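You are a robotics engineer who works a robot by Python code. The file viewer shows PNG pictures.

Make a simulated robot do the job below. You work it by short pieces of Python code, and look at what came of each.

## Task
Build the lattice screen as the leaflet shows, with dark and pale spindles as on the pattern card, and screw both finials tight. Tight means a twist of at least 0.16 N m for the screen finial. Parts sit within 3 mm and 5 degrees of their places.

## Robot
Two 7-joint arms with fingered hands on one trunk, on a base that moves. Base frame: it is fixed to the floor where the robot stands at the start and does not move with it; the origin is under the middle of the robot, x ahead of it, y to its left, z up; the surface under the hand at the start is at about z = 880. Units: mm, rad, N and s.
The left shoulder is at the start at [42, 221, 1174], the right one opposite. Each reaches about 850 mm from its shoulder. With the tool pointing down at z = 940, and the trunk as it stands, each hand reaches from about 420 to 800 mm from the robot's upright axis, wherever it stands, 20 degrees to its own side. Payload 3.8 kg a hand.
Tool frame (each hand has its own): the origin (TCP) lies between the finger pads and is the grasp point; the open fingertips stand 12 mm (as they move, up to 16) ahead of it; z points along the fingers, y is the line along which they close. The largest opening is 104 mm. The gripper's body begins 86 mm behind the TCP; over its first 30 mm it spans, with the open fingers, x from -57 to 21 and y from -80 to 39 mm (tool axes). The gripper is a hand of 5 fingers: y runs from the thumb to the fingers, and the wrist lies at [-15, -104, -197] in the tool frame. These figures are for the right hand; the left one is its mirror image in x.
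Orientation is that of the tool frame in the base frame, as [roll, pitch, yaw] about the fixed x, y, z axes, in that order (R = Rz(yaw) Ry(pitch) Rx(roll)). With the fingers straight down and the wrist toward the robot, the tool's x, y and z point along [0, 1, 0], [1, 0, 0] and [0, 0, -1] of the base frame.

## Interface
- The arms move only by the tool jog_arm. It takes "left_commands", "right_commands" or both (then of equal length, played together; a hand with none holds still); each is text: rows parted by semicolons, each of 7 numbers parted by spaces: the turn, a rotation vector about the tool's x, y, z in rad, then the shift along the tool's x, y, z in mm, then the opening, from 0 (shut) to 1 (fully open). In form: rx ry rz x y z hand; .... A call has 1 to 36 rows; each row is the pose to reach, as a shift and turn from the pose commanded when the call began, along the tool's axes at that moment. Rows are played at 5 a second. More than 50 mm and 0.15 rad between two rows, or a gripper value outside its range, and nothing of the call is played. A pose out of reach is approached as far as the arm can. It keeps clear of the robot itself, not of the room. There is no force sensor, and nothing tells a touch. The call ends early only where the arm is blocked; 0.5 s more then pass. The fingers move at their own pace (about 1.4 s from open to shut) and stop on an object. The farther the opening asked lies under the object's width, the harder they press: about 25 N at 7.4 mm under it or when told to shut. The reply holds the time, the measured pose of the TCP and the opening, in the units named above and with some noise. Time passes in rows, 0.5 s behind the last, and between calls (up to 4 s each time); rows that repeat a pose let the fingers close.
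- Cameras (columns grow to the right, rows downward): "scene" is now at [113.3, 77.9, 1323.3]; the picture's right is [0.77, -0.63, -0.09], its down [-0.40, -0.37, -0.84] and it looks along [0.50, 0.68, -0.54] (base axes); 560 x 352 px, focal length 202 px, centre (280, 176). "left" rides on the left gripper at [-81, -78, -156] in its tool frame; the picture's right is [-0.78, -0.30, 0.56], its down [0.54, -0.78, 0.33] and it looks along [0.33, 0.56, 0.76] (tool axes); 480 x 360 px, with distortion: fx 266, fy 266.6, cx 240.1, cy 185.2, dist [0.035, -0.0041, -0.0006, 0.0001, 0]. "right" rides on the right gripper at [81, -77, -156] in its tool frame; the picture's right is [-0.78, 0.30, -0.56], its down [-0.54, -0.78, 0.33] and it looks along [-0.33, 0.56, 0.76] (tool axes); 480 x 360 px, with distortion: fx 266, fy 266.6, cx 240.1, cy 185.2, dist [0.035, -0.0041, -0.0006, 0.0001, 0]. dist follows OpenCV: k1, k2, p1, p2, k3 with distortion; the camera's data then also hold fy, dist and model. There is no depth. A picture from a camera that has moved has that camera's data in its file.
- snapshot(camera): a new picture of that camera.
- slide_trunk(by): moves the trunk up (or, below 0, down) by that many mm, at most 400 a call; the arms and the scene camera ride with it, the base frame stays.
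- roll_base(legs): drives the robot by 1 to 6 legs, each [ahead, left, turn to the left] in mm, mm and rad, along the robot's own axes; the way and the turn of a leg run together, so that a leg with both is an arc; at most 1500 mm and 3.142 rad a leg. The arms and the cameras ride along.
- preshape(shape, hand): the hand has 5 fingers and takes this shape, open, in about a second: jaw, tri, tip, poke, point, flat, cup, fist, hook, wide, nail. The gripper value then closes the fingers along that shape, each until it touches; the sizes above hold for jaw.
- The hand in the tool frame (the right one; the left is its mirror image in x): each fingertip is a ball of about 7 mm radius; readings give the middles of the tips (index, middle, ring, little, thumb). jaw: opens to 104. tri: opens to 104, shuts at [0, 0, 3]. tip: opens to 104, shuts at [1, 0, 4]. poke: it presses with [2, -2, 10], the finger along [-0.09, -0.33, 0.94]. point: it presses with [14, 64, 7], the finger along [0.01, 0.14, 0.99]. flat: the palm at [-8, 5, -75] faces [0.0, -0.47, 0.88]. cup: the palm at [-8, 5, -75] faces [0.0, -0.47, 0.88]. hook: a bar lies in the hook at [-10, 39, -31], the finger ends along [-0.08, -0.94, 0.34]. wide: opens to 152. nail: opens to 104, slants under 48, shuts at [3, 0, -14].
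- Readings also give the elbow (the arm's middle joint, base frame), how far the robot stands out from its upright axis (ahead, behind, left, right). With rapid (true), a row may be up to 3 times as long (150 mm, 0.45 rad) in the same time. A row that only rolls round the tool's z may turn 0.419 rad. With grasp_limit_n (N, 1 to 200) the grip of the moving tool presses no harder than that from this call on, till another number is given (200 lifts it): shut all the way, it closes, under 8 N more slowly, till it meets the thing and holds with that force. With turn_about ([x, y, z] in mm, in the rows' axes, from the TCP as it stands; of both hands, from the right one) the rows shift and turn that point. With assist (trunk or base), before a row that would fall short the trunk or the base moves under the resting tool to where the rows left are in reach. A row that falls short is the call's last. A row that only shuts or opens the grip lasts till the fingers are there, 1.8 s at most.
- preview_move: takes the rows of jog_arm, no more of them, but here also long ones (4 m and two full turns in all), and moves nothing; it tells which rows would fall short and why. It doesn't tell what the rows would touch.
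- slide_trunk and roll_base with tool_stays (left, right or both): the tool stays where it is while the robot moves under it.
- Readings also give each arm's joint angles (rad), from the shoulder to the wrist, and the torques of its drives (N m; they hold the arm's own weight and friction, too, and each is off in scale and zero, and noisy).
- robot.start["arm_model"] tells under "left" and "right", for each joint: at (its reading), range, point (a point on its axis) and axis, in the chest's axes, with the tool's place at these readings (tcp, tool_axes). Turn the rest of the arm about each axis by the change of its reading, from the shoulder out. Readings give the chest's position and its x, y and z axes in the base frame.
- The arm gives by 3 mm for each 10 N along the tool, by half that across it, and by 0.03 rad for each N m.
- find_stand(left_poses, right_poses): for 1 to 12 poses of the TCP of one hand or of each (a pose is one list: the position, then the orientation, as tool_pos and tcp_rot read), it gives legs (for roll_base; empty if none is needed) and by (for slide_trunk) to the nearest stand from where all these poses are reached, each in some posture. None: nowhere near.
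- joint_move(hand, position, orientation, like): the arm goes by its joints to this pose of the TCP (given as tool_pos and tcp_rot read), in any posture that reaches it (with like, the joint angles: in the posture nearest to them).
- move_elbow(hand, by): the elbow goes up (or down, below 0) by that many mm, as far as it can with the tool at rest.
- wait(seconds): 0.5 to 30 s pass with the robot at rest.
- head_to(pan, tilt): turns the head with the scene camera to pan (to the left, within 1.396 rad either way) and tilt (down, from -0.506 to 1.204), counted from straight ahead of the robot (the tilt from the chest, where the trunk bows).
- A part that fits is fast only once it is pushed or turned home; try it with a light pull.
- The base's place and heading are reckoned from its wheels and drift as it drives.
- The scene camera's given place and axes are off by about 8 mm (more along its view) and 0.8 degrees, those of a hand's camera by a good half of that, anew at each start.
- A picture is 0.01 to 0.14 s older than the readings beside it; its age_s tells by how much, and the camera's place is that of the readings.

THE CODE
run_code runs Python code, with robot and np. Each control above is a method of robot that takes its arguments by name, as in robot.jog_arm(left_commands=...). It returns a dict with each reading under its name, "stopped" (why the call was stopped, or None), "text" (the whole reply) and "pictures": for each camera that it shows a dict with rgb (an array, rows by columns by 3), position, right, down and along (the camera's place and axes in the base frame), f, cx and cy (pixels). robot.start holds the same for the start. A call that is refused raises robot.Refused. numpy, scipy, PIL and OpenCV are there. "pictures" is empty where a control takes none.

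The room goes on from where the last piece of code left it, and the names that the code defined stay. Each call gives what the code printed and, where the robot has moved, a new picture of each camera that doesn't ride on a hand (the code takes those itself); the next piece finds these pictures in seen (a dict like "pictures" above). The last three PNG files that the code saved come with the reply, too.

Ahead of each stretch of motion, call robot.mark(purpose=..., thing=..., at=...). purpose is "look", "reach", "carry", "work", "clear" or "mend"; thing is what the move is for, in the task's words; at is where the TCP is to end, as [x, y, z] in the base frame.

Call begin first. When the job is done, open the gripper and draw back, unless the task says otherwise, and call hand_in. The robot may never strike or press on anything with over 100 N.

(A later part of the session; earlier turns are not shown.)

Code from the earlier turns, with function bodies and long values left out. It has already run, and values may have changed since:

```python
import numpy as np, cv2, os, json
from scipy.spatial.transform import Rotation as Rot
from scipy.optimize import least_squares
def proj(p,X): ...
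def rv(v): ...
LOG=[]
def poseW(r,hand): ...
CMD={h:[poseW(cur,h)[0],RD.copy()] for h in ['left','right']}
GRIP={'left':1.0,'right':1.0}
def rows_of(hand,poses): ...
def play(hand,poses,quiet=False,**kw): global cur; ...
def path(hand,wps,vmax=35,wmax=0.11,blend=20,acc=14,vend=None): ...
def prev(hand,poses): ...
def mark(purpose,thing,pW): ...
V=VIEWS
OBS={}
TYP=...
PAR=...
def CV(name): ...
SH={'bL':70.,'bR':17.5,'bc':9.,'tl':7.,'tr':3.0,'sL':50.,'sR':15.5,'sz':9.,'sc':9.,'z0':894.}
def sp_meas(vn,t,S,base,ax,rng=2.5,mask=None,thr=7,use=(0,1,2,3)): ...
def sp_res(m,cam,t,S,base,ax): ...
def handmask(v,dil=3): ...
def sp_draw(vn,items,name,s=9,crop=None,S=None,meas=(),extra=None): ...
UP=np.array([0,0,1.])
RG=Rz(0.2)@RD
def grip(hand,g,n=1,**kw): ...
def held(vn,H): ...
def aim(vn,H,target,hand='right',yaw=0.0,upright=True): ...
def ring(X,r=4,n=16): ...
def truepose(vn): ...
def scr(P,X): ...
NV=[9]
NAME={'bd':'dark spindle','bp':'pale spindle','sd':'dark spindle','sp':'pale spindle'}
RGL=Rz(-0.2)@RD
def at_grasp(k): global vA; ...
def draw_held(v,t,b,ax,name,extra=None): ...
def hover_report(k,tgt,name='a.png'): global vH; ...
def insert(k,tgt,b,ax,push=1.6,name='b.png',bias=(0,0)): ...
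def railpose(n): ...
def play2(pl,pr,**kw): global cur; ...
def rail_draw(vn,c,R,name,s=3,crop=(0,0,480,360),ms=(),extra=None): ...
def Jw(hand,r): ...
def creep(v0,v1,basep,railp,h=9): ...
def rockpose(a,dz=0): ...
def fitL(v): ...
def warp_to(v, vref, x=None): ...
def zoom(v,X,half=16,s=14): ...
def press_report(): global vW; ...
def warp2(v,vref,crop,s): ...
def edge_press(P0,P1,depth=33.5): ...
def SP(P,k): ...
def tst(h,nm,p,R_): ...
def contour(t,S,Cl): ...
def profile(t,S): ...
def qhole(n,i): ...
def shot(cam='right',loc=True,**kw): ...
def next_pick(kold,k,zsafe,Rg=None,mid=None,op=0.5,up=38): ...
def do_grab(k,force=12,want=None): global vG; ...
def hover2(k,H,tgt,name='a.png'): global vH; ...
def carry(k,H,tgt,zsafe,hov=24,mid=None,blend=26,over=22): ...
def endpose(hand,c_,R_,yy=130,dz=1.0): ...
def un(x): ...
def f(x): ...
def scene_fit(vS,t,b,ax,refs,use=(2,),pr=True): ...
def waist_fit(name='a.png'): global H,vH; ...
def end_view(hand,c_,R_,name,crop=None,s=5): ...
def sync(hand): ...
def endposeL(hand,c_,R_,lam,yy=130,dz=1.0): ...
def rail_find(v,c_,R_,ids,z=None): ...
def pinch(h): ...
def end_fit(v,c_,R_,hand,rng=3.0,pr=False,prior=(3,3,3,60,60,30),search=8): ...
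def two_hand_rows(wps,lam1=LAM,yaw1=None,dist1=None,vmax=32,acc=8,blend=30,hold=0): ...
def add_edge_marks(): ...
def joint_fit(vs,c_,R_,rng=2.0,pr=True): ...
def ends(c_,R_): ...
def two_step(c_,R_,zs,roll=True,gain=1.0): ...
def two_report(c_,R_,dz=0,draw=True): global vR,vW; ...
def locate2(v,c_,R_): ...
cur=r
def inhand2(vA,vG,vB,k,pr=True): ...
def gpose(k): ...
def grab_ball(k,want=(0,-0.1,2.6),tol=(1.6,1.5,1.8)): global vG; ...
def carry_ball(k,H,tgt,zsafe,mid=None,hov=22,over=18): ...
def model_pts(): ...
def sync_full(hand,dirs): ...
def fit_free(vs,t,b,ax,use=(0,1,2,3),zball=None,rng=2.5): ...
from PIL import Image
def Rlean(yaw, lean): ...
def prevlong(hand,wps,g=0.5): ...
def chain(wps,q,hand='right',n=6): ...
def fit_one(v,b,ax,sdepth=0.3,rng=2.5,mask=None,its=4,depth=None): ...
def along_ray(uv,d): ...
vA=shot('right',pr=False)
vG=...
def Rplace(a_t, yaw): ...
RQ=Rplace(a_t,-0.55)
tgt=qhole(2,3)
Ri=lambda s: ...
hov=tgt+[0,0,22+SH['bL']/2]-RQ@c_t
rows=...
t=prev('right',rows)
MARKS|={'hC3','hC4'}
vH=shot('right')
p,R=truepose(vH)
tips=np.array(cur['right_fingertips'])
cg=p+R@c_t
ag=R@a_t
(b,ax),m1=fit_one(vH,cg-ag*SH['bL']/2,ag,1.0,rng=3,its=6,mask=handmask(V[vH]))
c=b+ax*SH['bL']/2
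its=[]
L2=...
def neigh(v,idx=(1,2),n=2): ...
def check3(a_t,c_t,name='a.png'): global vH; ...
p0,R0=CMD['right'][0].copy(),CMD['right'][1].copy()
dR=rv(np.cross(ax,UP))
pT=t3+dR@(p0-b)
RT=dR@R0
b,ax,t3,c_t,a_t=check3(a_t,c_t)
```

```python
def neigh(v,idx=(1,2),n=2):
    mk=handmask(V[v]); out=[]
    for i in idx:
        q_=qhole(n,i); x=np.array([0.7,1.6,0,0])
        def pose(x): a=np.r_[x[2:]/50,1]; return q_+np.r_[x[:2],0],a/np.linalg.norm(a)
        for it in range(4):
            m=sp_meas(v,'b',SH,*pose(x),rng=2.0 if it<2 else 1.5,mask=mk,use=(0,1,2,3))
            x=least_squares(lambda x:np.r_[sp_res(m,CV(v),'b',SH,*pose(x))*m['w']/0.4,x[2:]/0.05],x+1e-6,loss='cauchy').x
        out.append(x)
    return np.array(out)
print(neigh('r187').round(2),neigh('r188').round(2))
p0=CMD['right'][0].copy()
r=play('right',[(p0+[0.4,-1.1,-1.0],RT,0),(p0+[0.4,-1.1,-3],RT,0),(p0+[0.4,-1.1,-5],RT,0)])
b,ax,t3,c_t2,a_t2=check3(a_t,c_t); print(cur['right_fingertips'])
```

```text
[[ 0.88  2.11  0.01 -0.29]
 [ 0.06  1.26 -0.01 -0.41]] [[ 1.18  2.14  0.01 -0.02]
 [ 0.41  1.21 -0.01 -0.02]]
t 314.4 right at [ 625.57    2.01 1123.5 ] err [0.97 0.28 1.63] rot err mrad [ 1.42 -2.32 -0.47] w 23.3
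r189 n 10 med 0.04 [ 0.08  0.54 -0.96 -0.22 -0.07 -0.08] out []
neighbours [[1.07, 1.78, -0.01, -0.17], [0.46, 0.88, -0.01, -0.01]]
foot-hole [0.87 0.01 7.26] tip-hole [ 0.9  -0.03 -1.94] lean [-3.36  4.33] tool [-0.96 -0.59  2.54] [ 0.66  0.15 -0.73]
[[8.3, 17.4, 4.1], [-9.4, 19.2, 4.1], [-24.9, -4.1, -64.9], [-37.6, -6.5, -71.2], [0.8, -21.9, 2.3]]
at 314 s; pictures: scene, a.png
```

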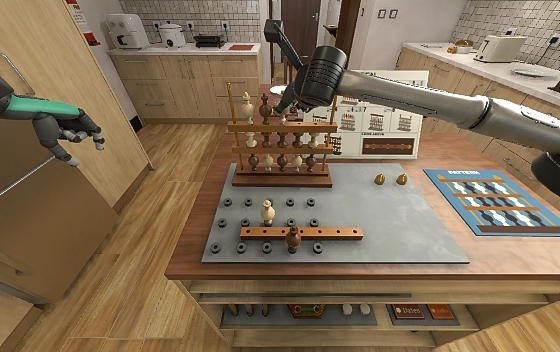

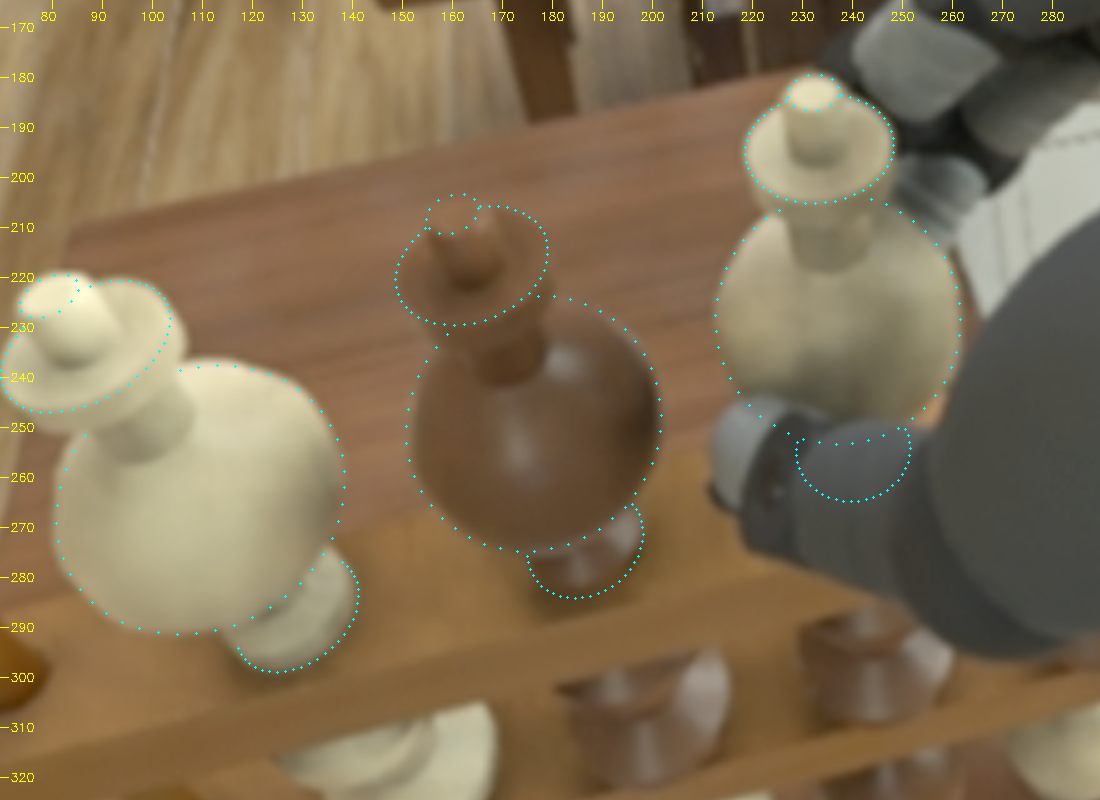

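```python
p0=CMD['right'][0].copy()
r=play('right',[(p0+[-0.4,0,-z],RT,0) for z in (2.5,5.5,7.6,8.6)])
b,ax,t3,c_t2,a_t2=check3(a_t,c_t); print(cur['right_fingertips'])
```

```text
t 315.7 right at [ 624.49    1.48 1116.  ] err [ 0.29 -0.25  2.73] rot err mrad [ 1.5  -7.22  0.54] w 23.5
r190 n 9 med 0.03 [-0.52  1.4  -1.82 -0.14 -0.76 -0.25] out []
neighbours [[0.94, 1.92, 0.01, -0.26], [0.5, 1.09, 0.0, -0.39]]
foot-hole [ 0.46 -0.39  1.62] tip-hole [ 0.39 -0.25 -7.58] lean [  6.75 -15.5 ] tool [-0.49  0.28  2.34] [ 0.66  0.17 -0.73]
[[8.3, 17.4, 4.1], [-8.8, 19.2, 4.7], [-24.9, -4.1, -64.9], [-37.6, -6.5, -71.2], [2.3, -21.7, 2.9]]
at 316 s; pictures: scene, a.png
```

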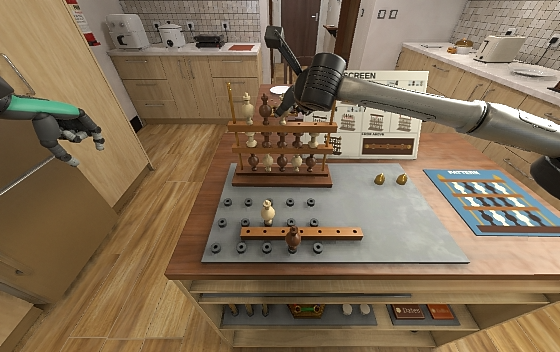

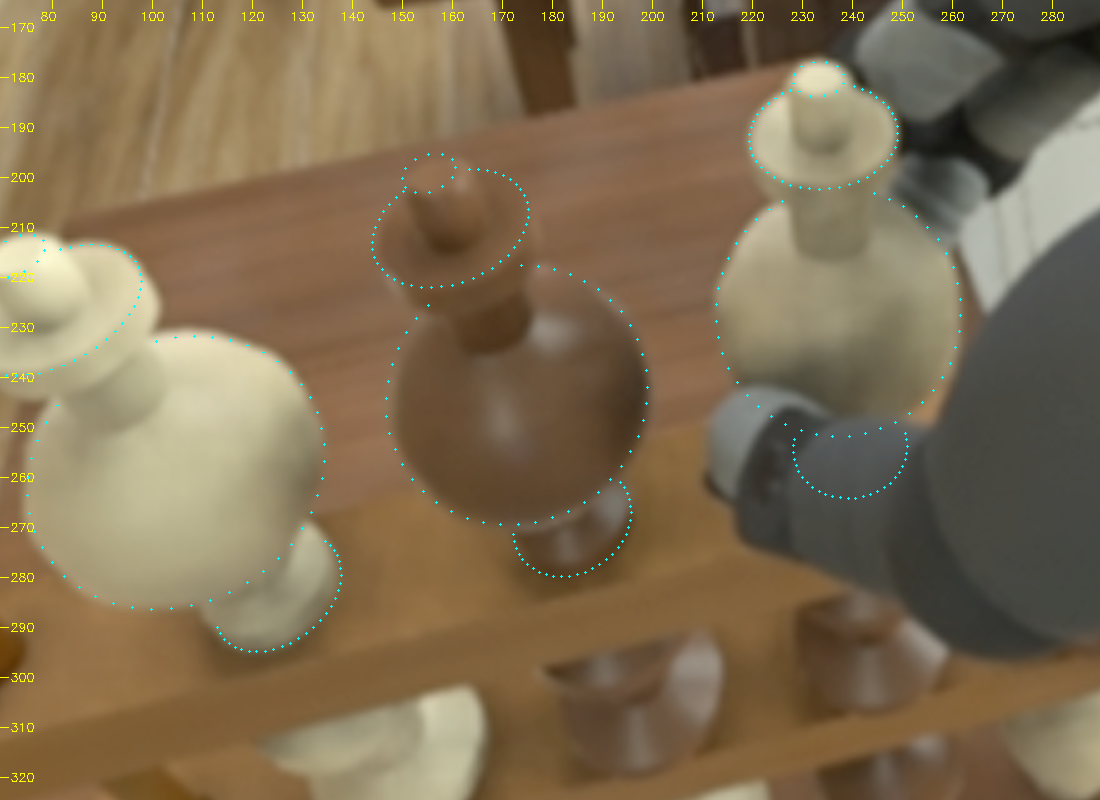

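```python
p0,R0=CMD['right'][0].copy(),CMD['right'][1].copy(); k='A1'; G=gpose(k)+[-0.9,0,0]
w=Rot.from_matrix(RG@R0.T).as_rotvec()
g0=GRIP['right']; GRIP['right']=0.5
rows=path('right',[(p0+[0,0,72],R0),((540,0,p0[2]+72),rv(w*0.15)@R0),((420,-18,1090),RG),(np.r_[G[:2],1020],RG),(G,RG)],vmax=34,wmax=0.13,acc=11,blend=22); GRIP['right']=g0
t=prev('right',rows); print(len(rows),t[:60]); assert t.startswith('every')
mark('clear',NAME['bp'],p0+[0,0,72]); grip('right',0.5,quiet=True)
mark('reach',NAME[TYP[k]],G); r=play('right',rows)
if not r['stopped']:
    d=at_grasp(k); draw_held(vA,'b',np.array([PAR[k+'x'],PAR[k+'y'],PAR['zh']]),UP,'a.png')
    vs=shot('scene',loc=False); im=Image.fromarray(V[vs]['rgb'].astype(np.uint8)).crop((210,70,360,200)); im.resize((im.width*6,im.height*6),Image.LANCZOS).save('b.png')
```

```text
20 every row is in reach
right fingertips at the last pose, as 
t 321.8 right at [368.87 -21.63 935.8 ] err [-0.28  1.6  -0.83] rot err mrad [ 5.42 -1.54  1.2 ] w 51.4
r191 n 20 med 0.10 [ 3.14 -0.07 -1.16 -1.03 -0.96  0.72] out []
A1 in tool [-2.16 -0.83  2.53] track [ 0.21  1.64 -1.65] seen
at 322 s; pictures: scene, a.png, b.png
```

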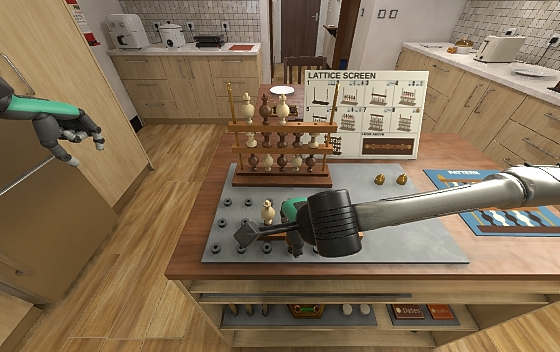

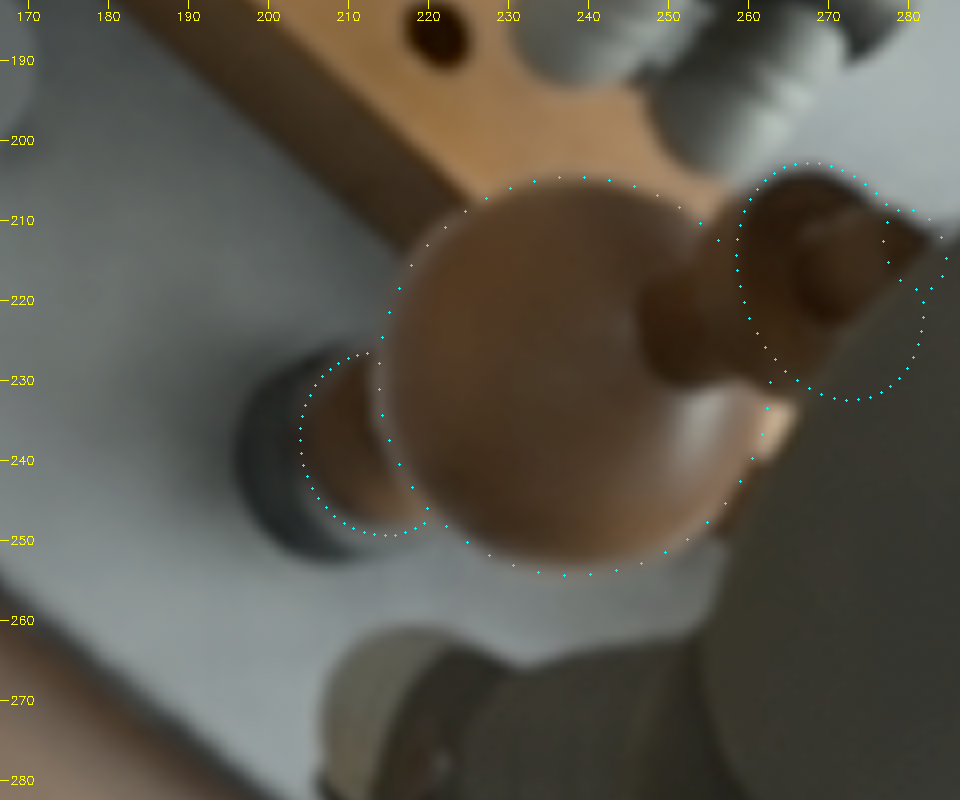

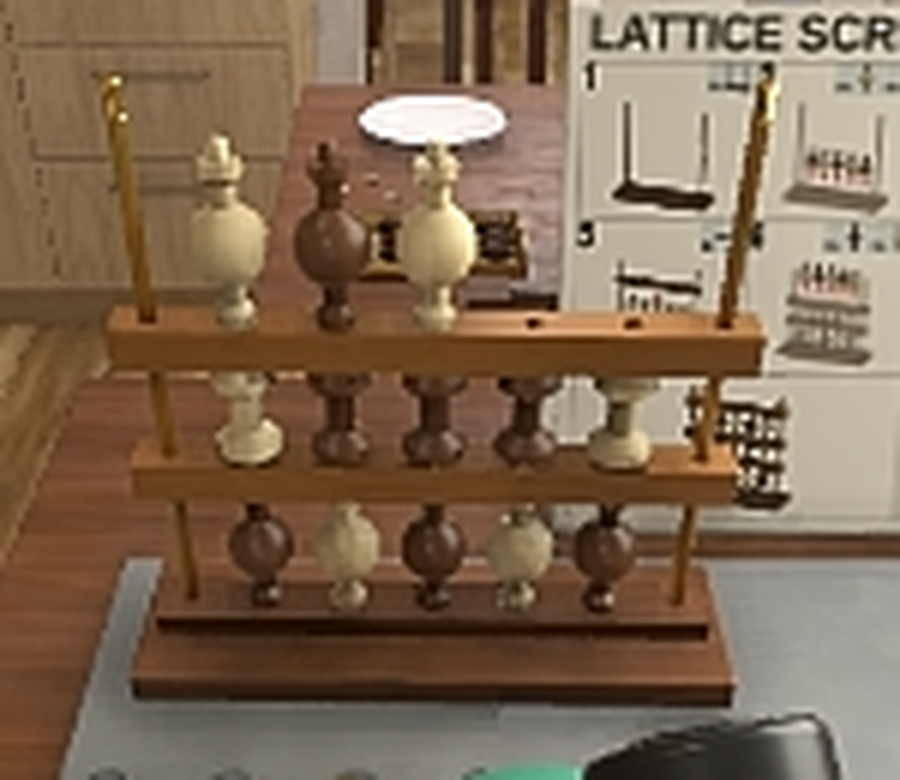

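```python
H=grab_ball(k); b,ax=held(vG,H); print(b,ax)
assert np.hypot(*ax[:2])<0.06
tgt=qhole(2,4); MARKS.discard('Q2_4')
b,ax=carry_ball(k,H,tgt,1040,mid=[(545,-41,1152)])
print(neigh(vH,(2,3)).round(2))
```

```text
t 322.3 right at [369.93 -24.94 937.1 ] err [1.07 0.56 0.42] rot err mrad [ 5.42 -1.54  1.2 ] w 51.4
r193 n 19 med 0.11 [ 2.34 -0.67  0.64 -0.28 -0.24  0.39] out []
A1 in tool [ 0.88 -0.28  3.2 ] track [ 0.58  0.76 -1.06] seen
t 323.8 right at [369.98 -24.74 937.3 ] err [1.12 0.75 0.62] rot err mrad [ 5.42 -1.54  1.2 ] w 24.9
[[8.7, 19.5, 5.0], [-8.8, 18.3, 3.5], [-0.1, -22.6, 3.3]]
grip [[-0.98, -0.47], [-0.48, -0.08], [-0.55, -0.04], [-0.26, -0.2]] since [[0.0, 0.0], [0.0, 0.0], [0.0, 0.0], [0.0, 0.0]] -> foot [-0.94 -0.38] lean mrad [9.09 4.41]
[368.11 -24.22 897.43] [0.01 0.   1.  ]
t 327.4 right at [ 623.48  -42.87 1136.6 ] err [-0.72 -0.07 -0.76] rot err mrad [ 5.42 -1.54  1.2 ] w 25.0
r195 n 13 med 0.14 [-0.53 -1.38  0.32  0.07  0.25  0.35] out []
grip [[-0.98, -0.47], [-0.48, -0.08], [-0.55, -0.04], [-0.26, -0.2]] since [[0.79, -0.33], [-1.25, -0.71], [-0.46, 0.56], [-0.3, 0.82]] -> foot [-0.41 -0.9 ] lean mrad [-7.93 21.19]
r195 foot-hole [-0.8  -2.14 20.5 ] lean [-7.19 24.26]
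edge fit [ 0.37 -2.79 20.53] [-23.71  32.44]
[[-0.97  0.58 -0.   -0.02]
 [-0.05 -0.07 -0.29  0.03]]
at 327 s; pictures: scene, c.png, a.png
```

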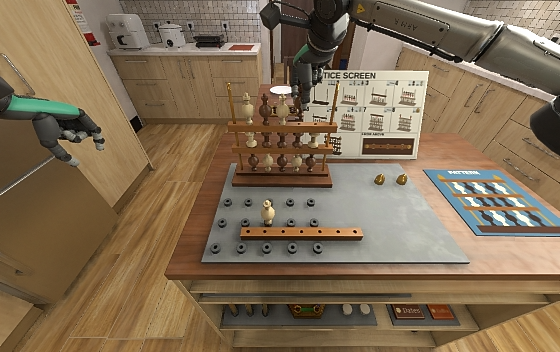

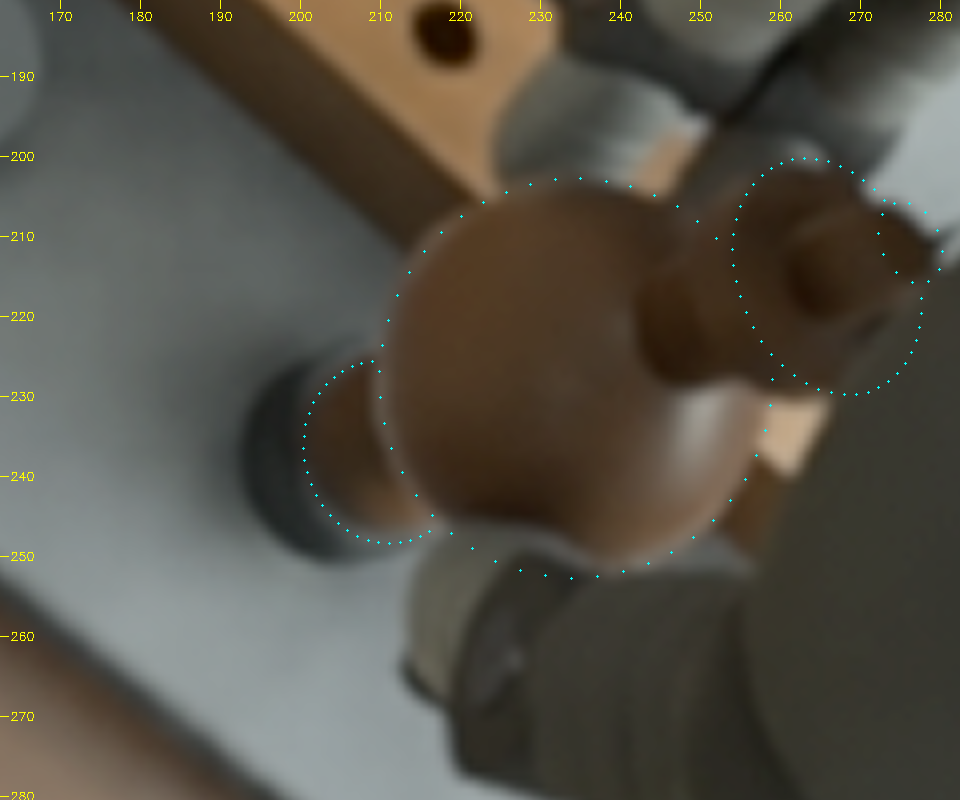

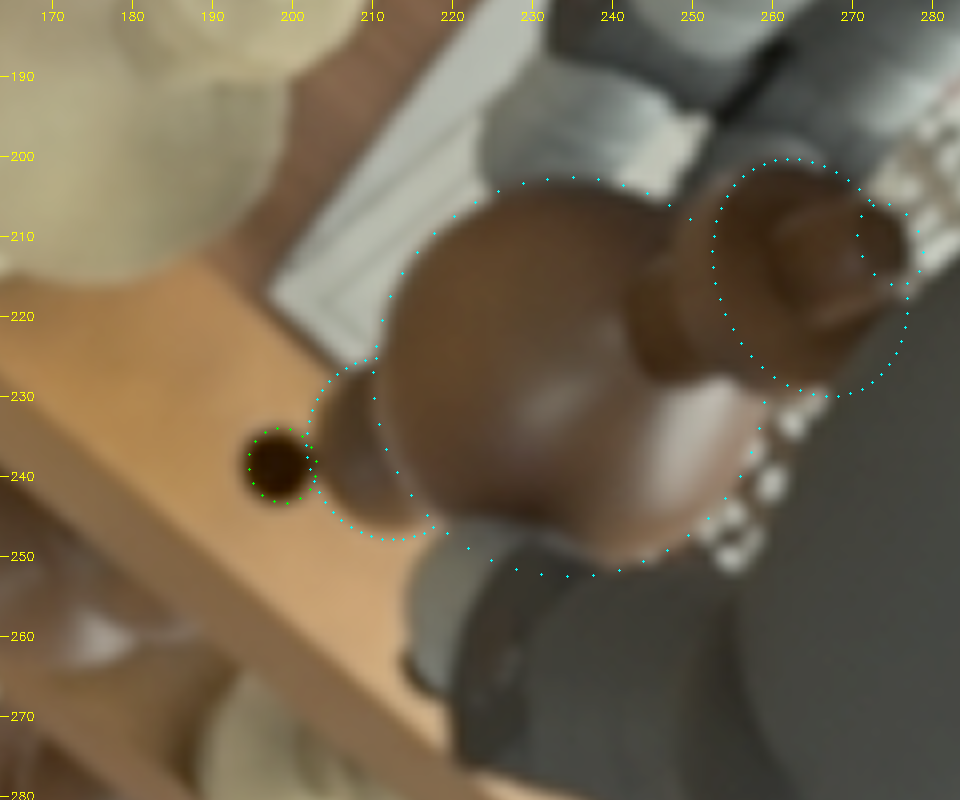

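```python
e=insert(k,tgt,b,ax,bias=(-0.4,0.2))
Image.fromarray(V['r%d'%(NV[0]-1)]['rgb'].astype(np.uint8)).resize((960,720)).save('c.png')
```

```text
t 329.0 right at [ 624.91  -41.08 1115.5 ] err [0.27 0.2  0.26] rot err mrad [-0.26 -3.03  0.26] w 25.5
r196 n 13 med 0.07 [-0.86 -1.07 -0.53  0.11 -0.2  -0.29] out []
r196 foot-hole rigid [ 0.37  0.87 -0.63] refit [ 0.53  0.41 -0.73] lean [-14.51  16.75]
at 329 s; pictures: scene, b.png, c.png
```

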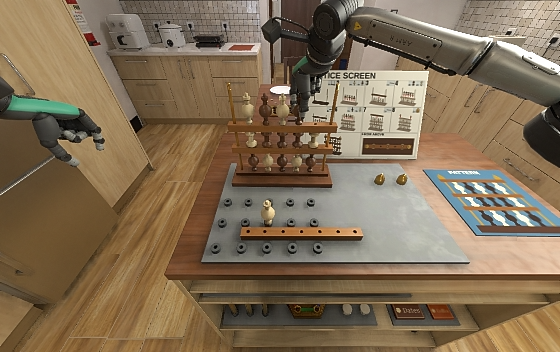

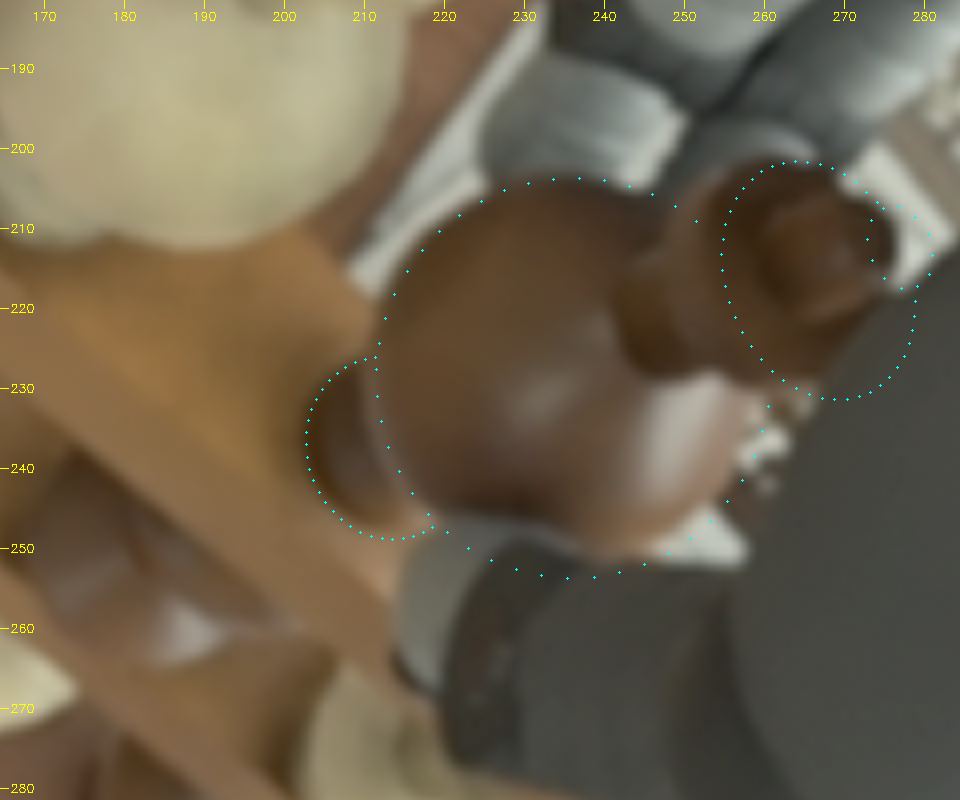

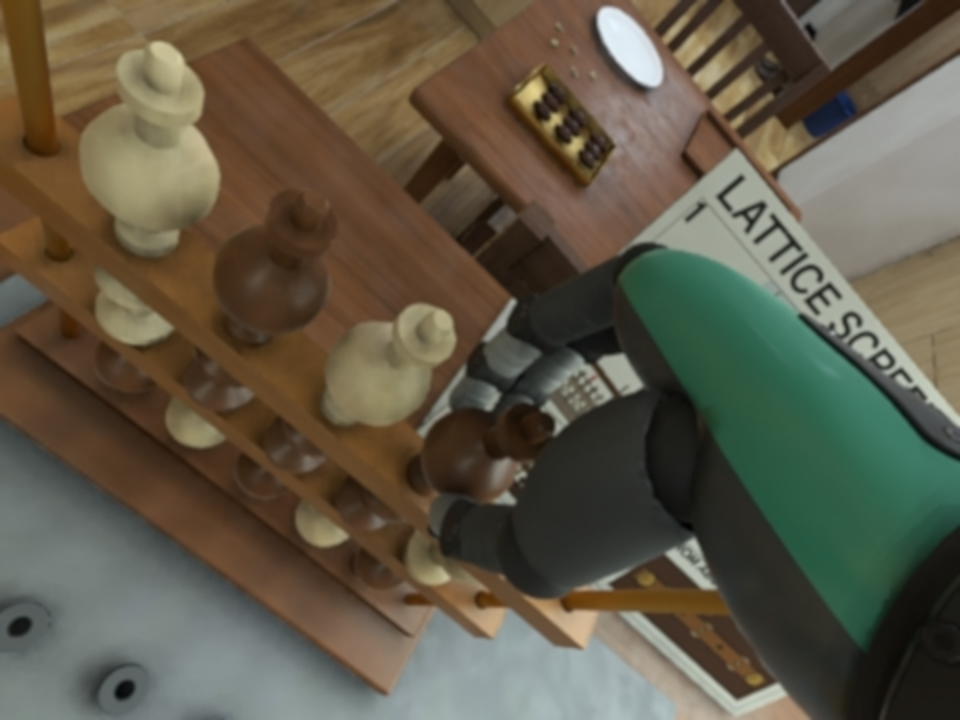

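```python
k='B2'; G=np.array([PAR['B2x'],PAR['B2y'],PAR['zball']+3.6])+RGL@np.array([0,-0.8,0])
c3,R3=railpose('R3'); pE,RE=endpose('right',c3,R3); hovR=pE+[0,-30,85]
mark('reach',NAME['bp'],G); cur=robot.preshape(shape='tri',hand='left'); LOG.append({k_:v_ for k_,v_ in cur.items() if k_!='pictures'})
GRIP['left']=1.0; print(cur['left_grip_width'],poseW(cur,'left')[0],CMD['left'][0])
p0,R0=CMD['right'][0].copy(),CMD['right'][1].copy()
g0=GRIP['right']; GRIP['right']=0.5
rr=path('right',[(p0+[0,0,70],R0),((540,-50,p0[2]+70),RG),((430,-195,1075),RE),(hovR,RE)],vmax=34,acc=11,blend=22); GRIP['right']=g0
rl=path('left',[((460,200,1060),RGL,0.5),((440,50,1030),RGL,0.5),(np.r_[G[:2],1000],RGL,0.5),(G,RGL,0.5)],vmax=34,acc=9,blend=22)
print(len(rl),len(rr)); n=max(len(rl),len(rr)); rr=rr+[rr[-1]]*(n-len(rr)); rl=[rl[0]]*(n-len(rl))+rl
t=robot.preview_move(left_commands=rows_of('left',rl),right_commands=rows_of('right',rr))['text']; print(t[:120]); assert t.startswith('every')
for a_,b_ in zip(rl[::2],rr[::2]): print(a_[0].round(),b_[0].round(),np.linalg.norm(a_[0]+a_[1]@[-81,-77,-156]-b_[0]-b_[1]@[81,-77,-156]).round())
```

```text
94.9 [ 478.46  420.98 1079.5 ] [ 480.  420. 1080.]
18 17
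every row is in reach
left fingertips at the last pose, as now bent (base frame): [[341.0, 584.0, 934.0], [340.0, 601.0,
[ 480.  415. 1080.] [ 625.  -41. 1122.] 366.0
[ 476.  379. 1076.] [ 625.  -41. 1166.] 345.0
[ 470.  315. 1070.] [ 579.  -46. 1185.] 284.0
[ 465.  250. 1065.] [ 526.  -68. 1171.] 237.0
[ 458.  186. 1057.] [ 492. -113. 1137.] 227.0
[ 450.  122. 1044.] [ 459. -157. 1104.] 223.0
[ 441.   59. 1031.] [ 428. -196. 1064.] 210.0
[438.  36. 978.] [ 412. -204. 1007.] 197.0
[438.  36. 941.] [ 406. -208.  985.] 204.0
at 331 s; pictures: scene
```

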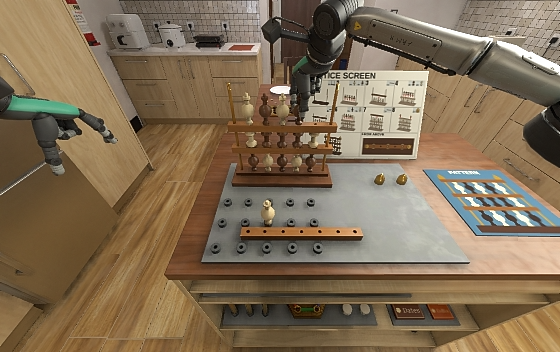

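```python
mark('clear',NAME['bd'],p0+[0,0,70]); grip('right',0.5,quiet=True)
mark('reach',NAME['bp'],G); r=play2(rl,rr); HAND='left'; MARKS.add('hA1')
if not r['stopped']:
    d=at_grasp(k); print([cur['left_fingertips'][i] for i in (0,1,4)]); draw_held(vA,'b',np.array([PAR[k+'x'],PAR[k+'y'],PAR['zh']]),UP,'a.png')
    Image.fromarray(V[vA]['rgb'].astype(np.uint8)).resize((960,720)).save('b.png')
```

```text
t 337.8 left at [436.98  36.35 935.8 ] err [-0.66 -0.08 -0.23] rot [-1.45  2.94  0.2 ] w 51.2
t 337.8 right at [ 406.93 -207.4   984.5 ] err [ 0.84  0.22 -0.57] rot [ 4.01 -1.31 -2.33] w 52.8
l197 n 26 med 0.09 [-0.21  1.41  1.69  0.93 -0.25 -0.65] out ['cB21']
B2 in tool [0.71 0.34 3.54] track [ 0.28 -0.76 -0.06] seen
[[-8.2, 33.9, 4.2], [9.0, 33.4, 4.4], [-0.1, -34.5, 3.4]]
at 338 s; pictures: scene, a.png, b.png
```

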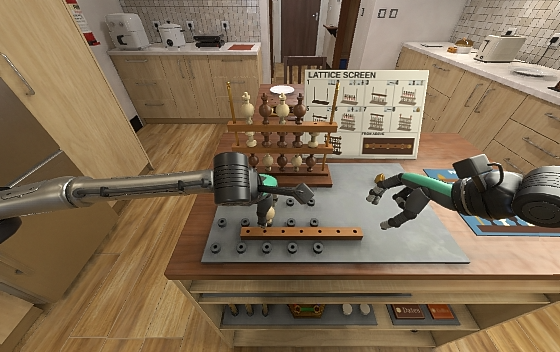

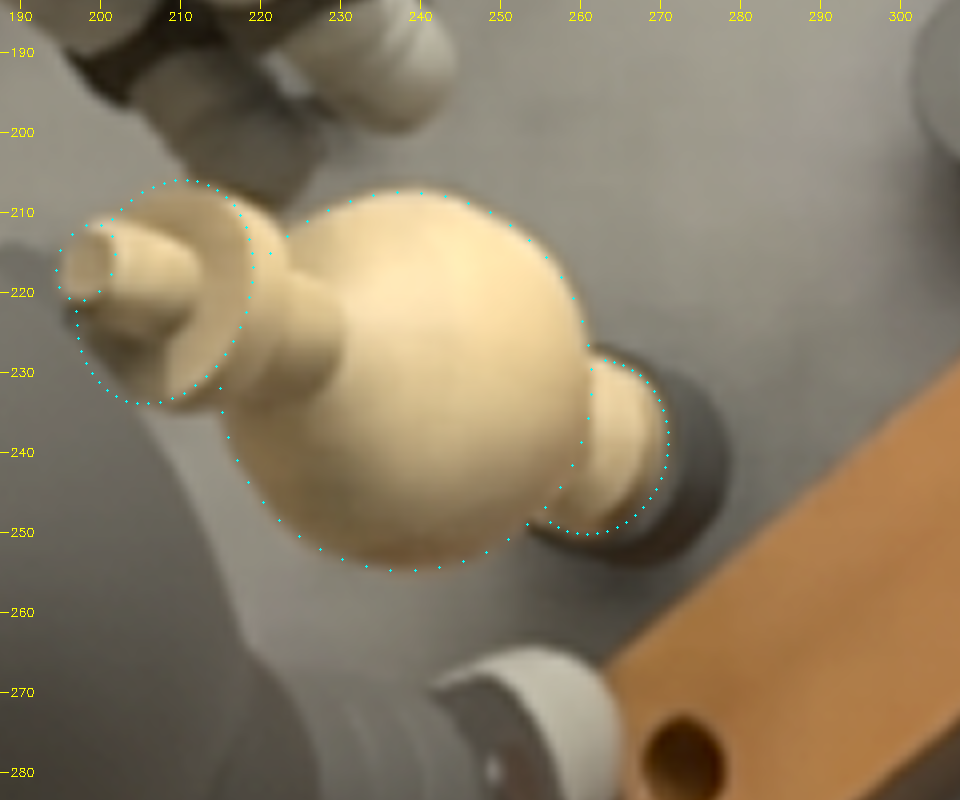

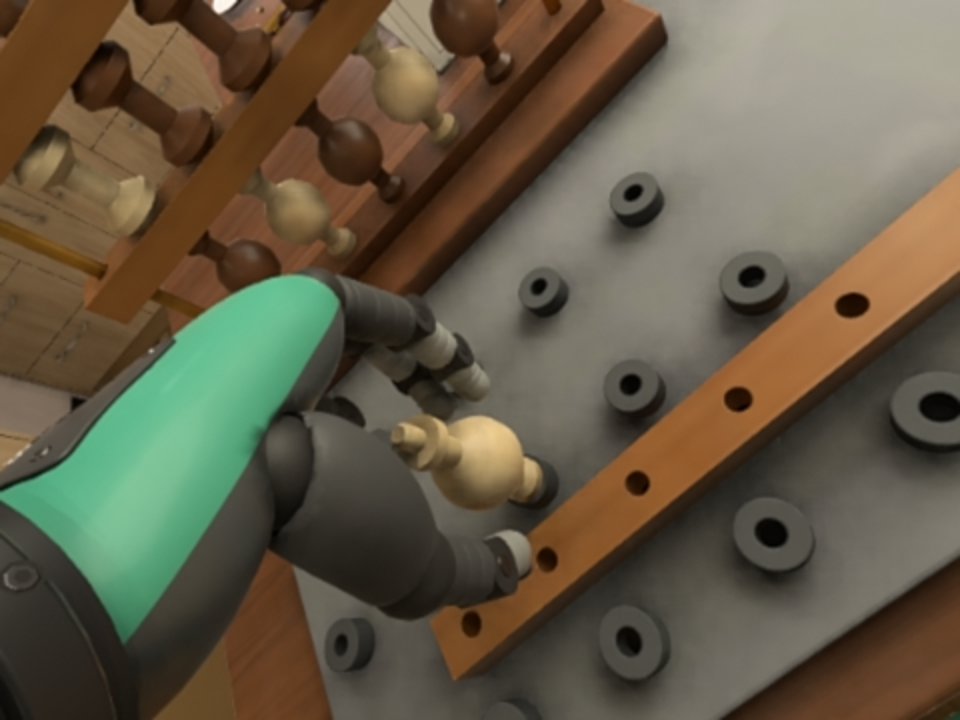

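```python
H=grab_ball(k,want=(0.2,0.8,2.8)); b,ax=held(vG,H); print(b,ax)
(b_,a_),m_=fit_one(vG,b,ax,0.2,rng=2.5,its=5,mask=handmask(V[vG])); print(b_,a_)
if np.hypot(*ax[:2])<0.05 and np.hypot(*a_[:2])<0.06:
    tgt=qhole(2,5); MARKS.discard('Q2_5')
    b,ax=carry_ball(k,H,tgt,1030,mid=[(540,-80,1150)])
    Image.fromarray(V[vH]['rgb'].astype(np.uint8)).resize((960,720)).save('b.png')
```

```text
t 339.5 left at [436.2   37.29 936.6 ] err [-1.44  0.86  0.57] rot err mrad [-1.45  2.94  0.2 ] w 25.7
[[-8.8, 18.0, 3.8], [9.3, 19.6, 4.2], [0.6, -21.5, 3.3]]
grip [[0.56, 0.86], [-1.54, 1.88], [-2.37, 3.53], [-2.07, 3.37]] since [[0.0, 0.0], [0.0, 0.0], [0.0, 0.0], [0.0, 0.0]] -> foot [0.36 0.82] lean mrad [-43.6   37.12]
[438.07  36.94 897.36] [-0.04  0.04  1.  ]
[438.07  37.1  897.43] [-0.04  0.03  1.  ]
at 339 s; pictures: scene, c.png
```

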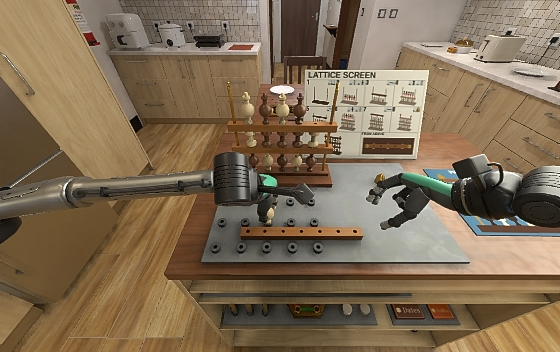

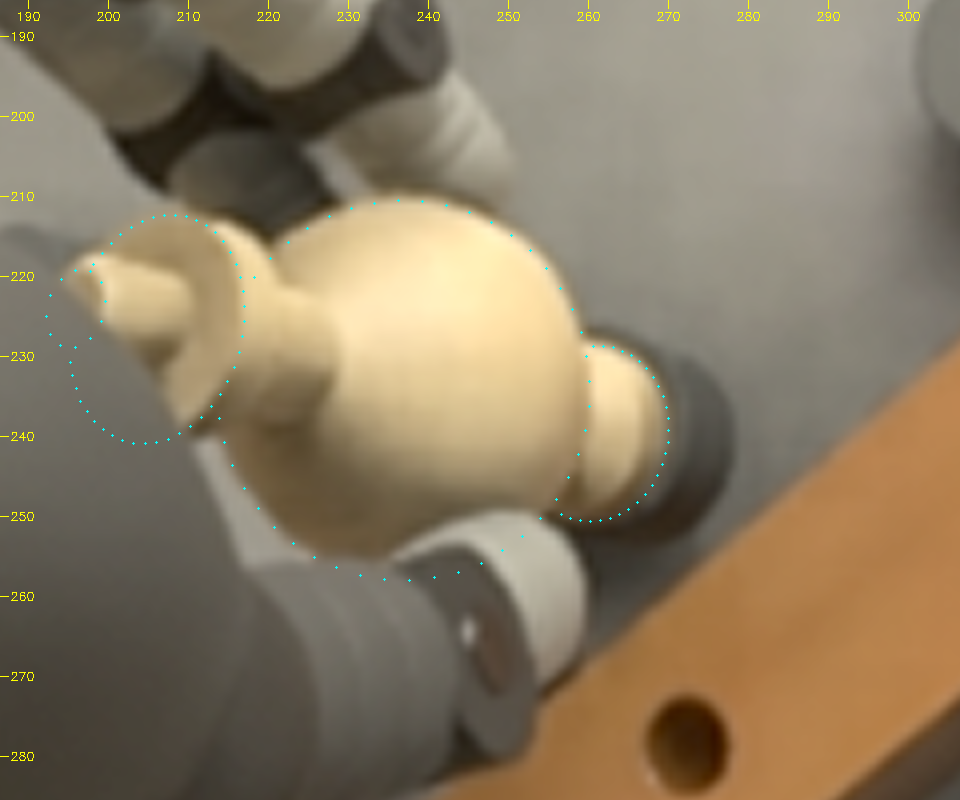

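```python
tgt=qhole(2,5); MARKS.discard('Q2_5')
pT,RT=aim(vG,H,tgt+[0,0,22],HAND,upright=True); p0,R0=CMD[HAND][0].copy(),CMD[HAND][1].copy()
rows=path(HAND,[(p0+[-0.8,0.7,22],R0),(np.r_[p0[:2],1030],R0),((540,pT[1]+3,1150),RT),(pT+[0,0,18],RT),(pT,RT)],vmax=34,acc=9,blend=26)
t=prev(HAND,rows); assert t.startswith('every row'),t
mark('carry',NAME[TYP[k]],pT-[0,0,22]); r=play(HAND,rows); MARKS.add('h'+k)
b,ax=hover_report(k,tgt); print(neigh(vH,(3,4)).round(2),[cur['left_fingertips'][i] for i in (0,1,4)])
Image.fromarray(V[vH]['rgb'].astype(np.uint8)).resize((960,720)).save('b.png')
```

```text
t 343.8 left at [ 623.93  -87.93 1136.4 ] err [-0.54 -0.5  -0.31] rot err mrad [0.35 2.1  0.94] w 24.7
l199 n 13 med 0.06 [-0.9  -1.95  0.89  0.73 -0.4  -0.96] out []
grip [[0.56, 0.86], [-1.54, 1.88], [-2.37, 3.53], [-2.07, 3.37]] since [[0.84, -0.72], [-0.33, 0.2], [-0.12, 0.19], [-0.1, -0.47]] -> foot [1.16 0.28] lean mrad [-60.75  47.38]
l199 foot-hole [ 1.13 -0.39 19.78] lean [-19.59   9.23]
edge fit [ 0.17  0.43 19.78] [  4.21 -15.38]
[[-0.11  0.07 -0.03 -0.02]
 [ 0.01  3.89  0.    0.  ]] [[-8.8, 18.0, 3.8], [8.8, 18.7, 4.0], [-1.3, -21.7, 2.6]]
at 344 s; pictures: scene, a.png, b.png
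```

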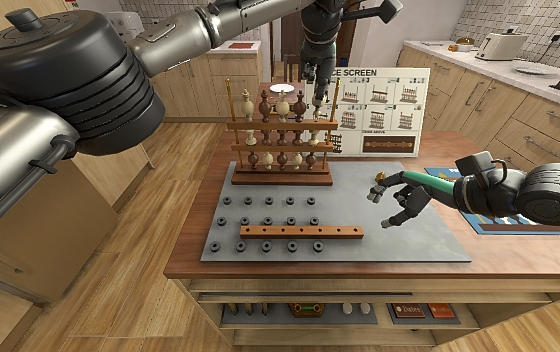

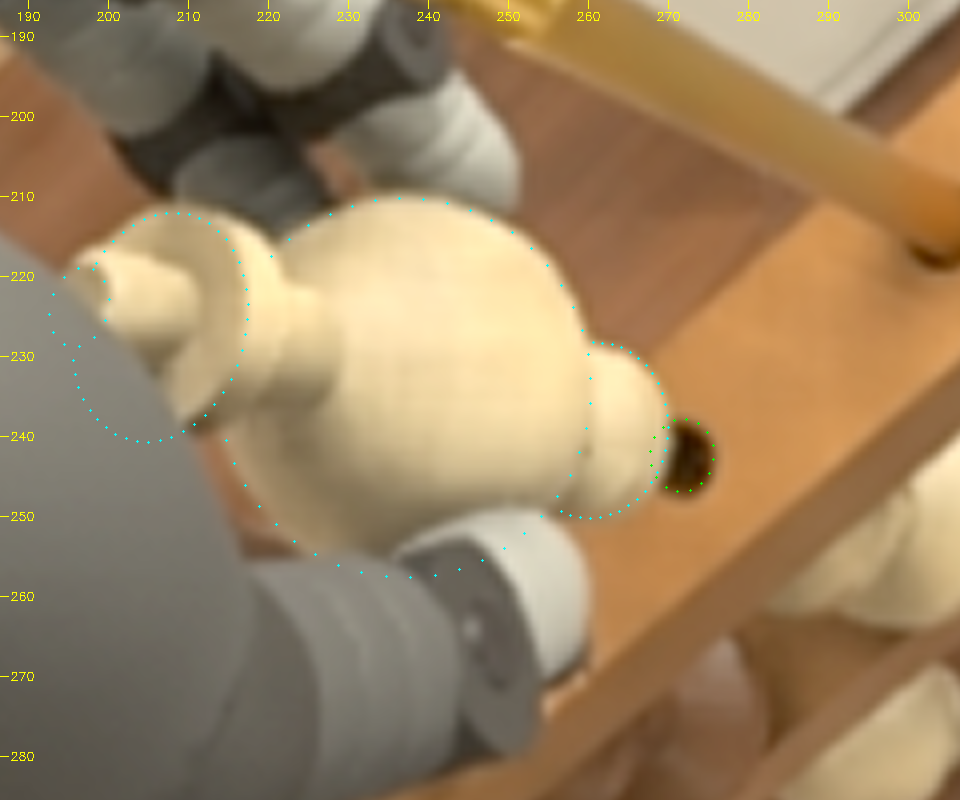

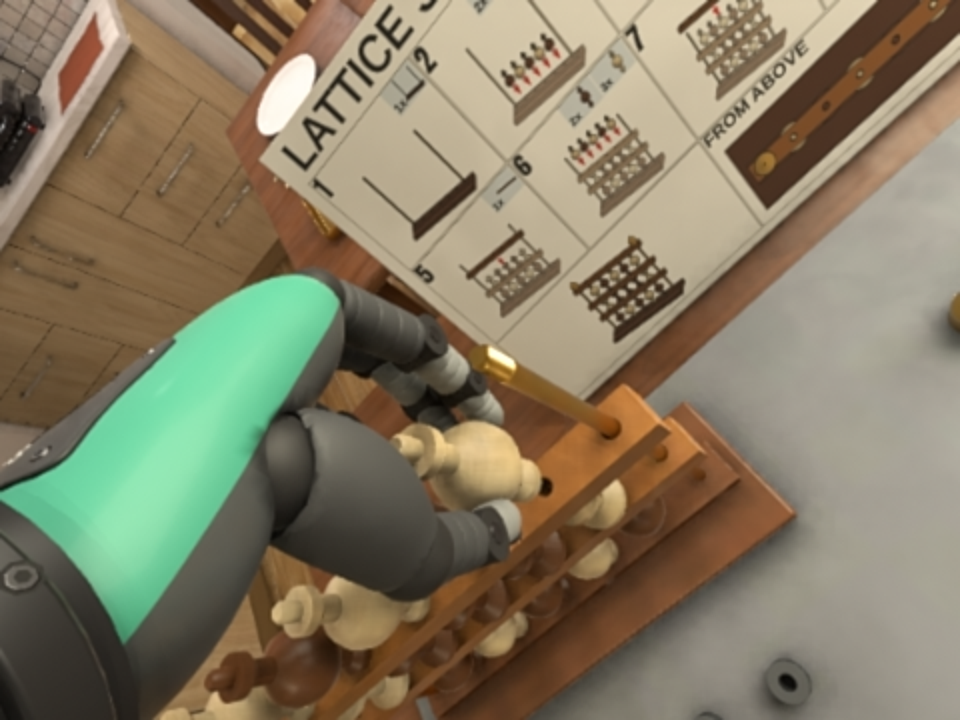

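```python
e=insert(k,tgt,b,ax,bias=(-0.1,0.0),push=1.2)
Image.fromarray(V['l%d'%(NV[0]-1)]['rgb'].astype(np.uint8)).resize((960,720)).save('c.png')
```

```text
t 345.5 left at [ 623.04  -86.65 1115.  ] err [-0.99  0.68 -0.73] rot err mrad [-6.16  2.48  2.08] w 24.4
l200 n 14 med 0.06 [-0.37  1.56  2.   -0.99  0.29 -0.92] out []
l200 foot-hole rigid [-0.33 -0.29 -0.55] refit [-0.25  0.76 -0.51] lean [  0.27 -22.74]
at 345 s; pictures: scene, b.png, c.png
```

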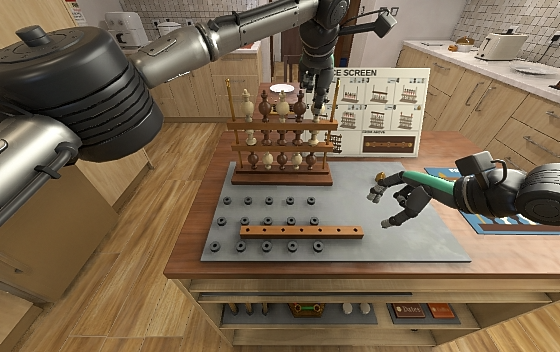

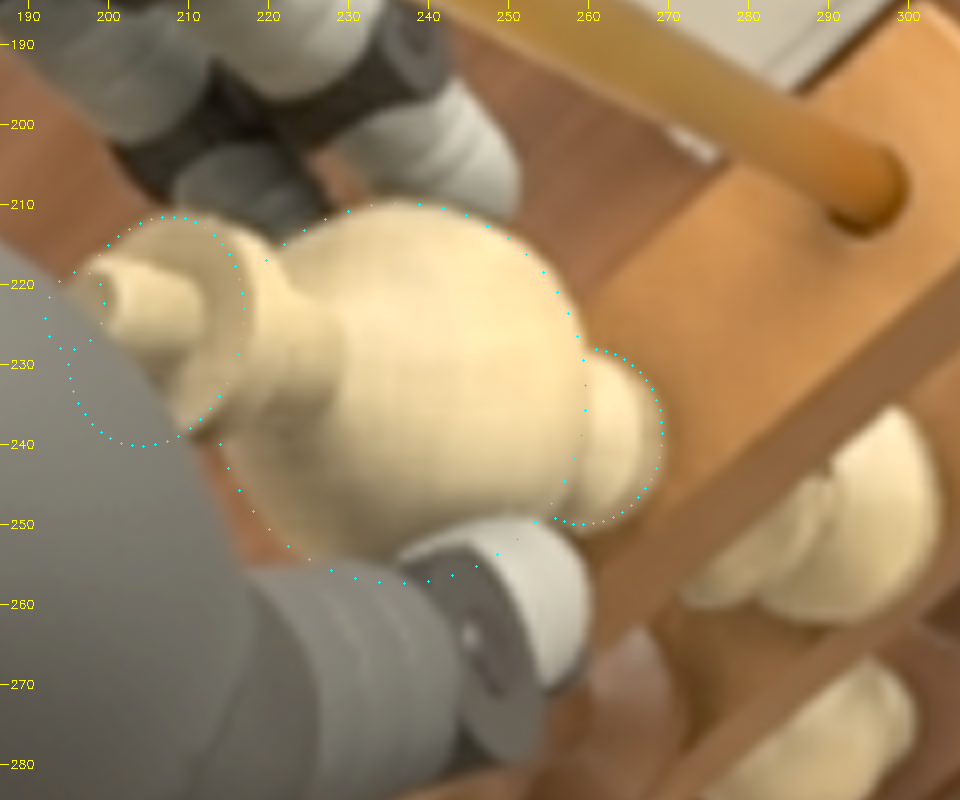

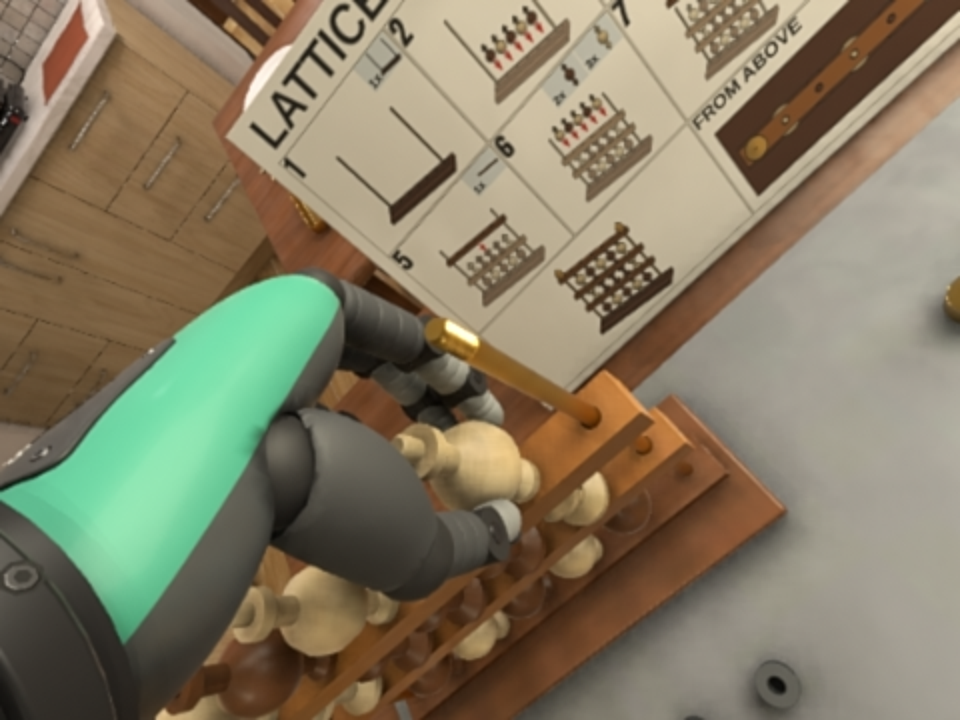

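```python
pEL,REL=endpose('left',c3,R3,yy=112); hovL=pEL+[0,30,85]
p0,R0=CMD['left'][0].copy(),CMD['left'][1].copy()
g0=GRIP['left']; GRIP['left']=0.5
rows=path('left',[(p0+[0,0,70],R0),((535,-72,p0[2]+70),RGL),((425,75,1075),REL),(hovL,REL)],vmax=34,acc=11,blend=22); GRIP['left']=g0
t=prev('left',rows); assert t.startswith('every'),t
mark('clear',NAME['bp'],p0+[0,0,70]); grip('left',0.5,quiet=True)
mark('reach','third rail',pEL); r=play('left',rows)
if not r['stopped']:
    for h in ('left','right'):
        cur=robot.preshape(shape='tip',hand=h); GRIP[h]=1.0
    vl=shot('left'); vr=shot('right')
    a=rail_draw(vl,c3,R3,None,2,(0,0,480,360)); b_=rail_draw(vr,c3,R3,None,2,(0,0,480,360)); Image.fromarray(a).save('a.png'); Image.fromarray(b_).save('b.png')
    vs=shot('scene',loc=False); im=Image.fromarray(V[vs]['rgb'].astype(np.uint8)).crop((210,70,360,200)); im.resize((im.width*6,im.height*6),Image.LANCZOS).save('c.png')
```

```text
t 351.5 left at [402.77  97.02 987.7 ] err [-0.45 -1.    2.63] rot err mrad [-3.05  3.87  0.1 ] w 52.2
l201 n 40 med 0.09 [ 1.6   0.6  -0.33  0.37  0.3  -0.75] out []
r202 n 34 med 0.09 [ 2.07  1.08  0.81  0.18 -1.65 -0.45] out []
at 372 s; pictures: scene, a.png, b.png, c.png
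```

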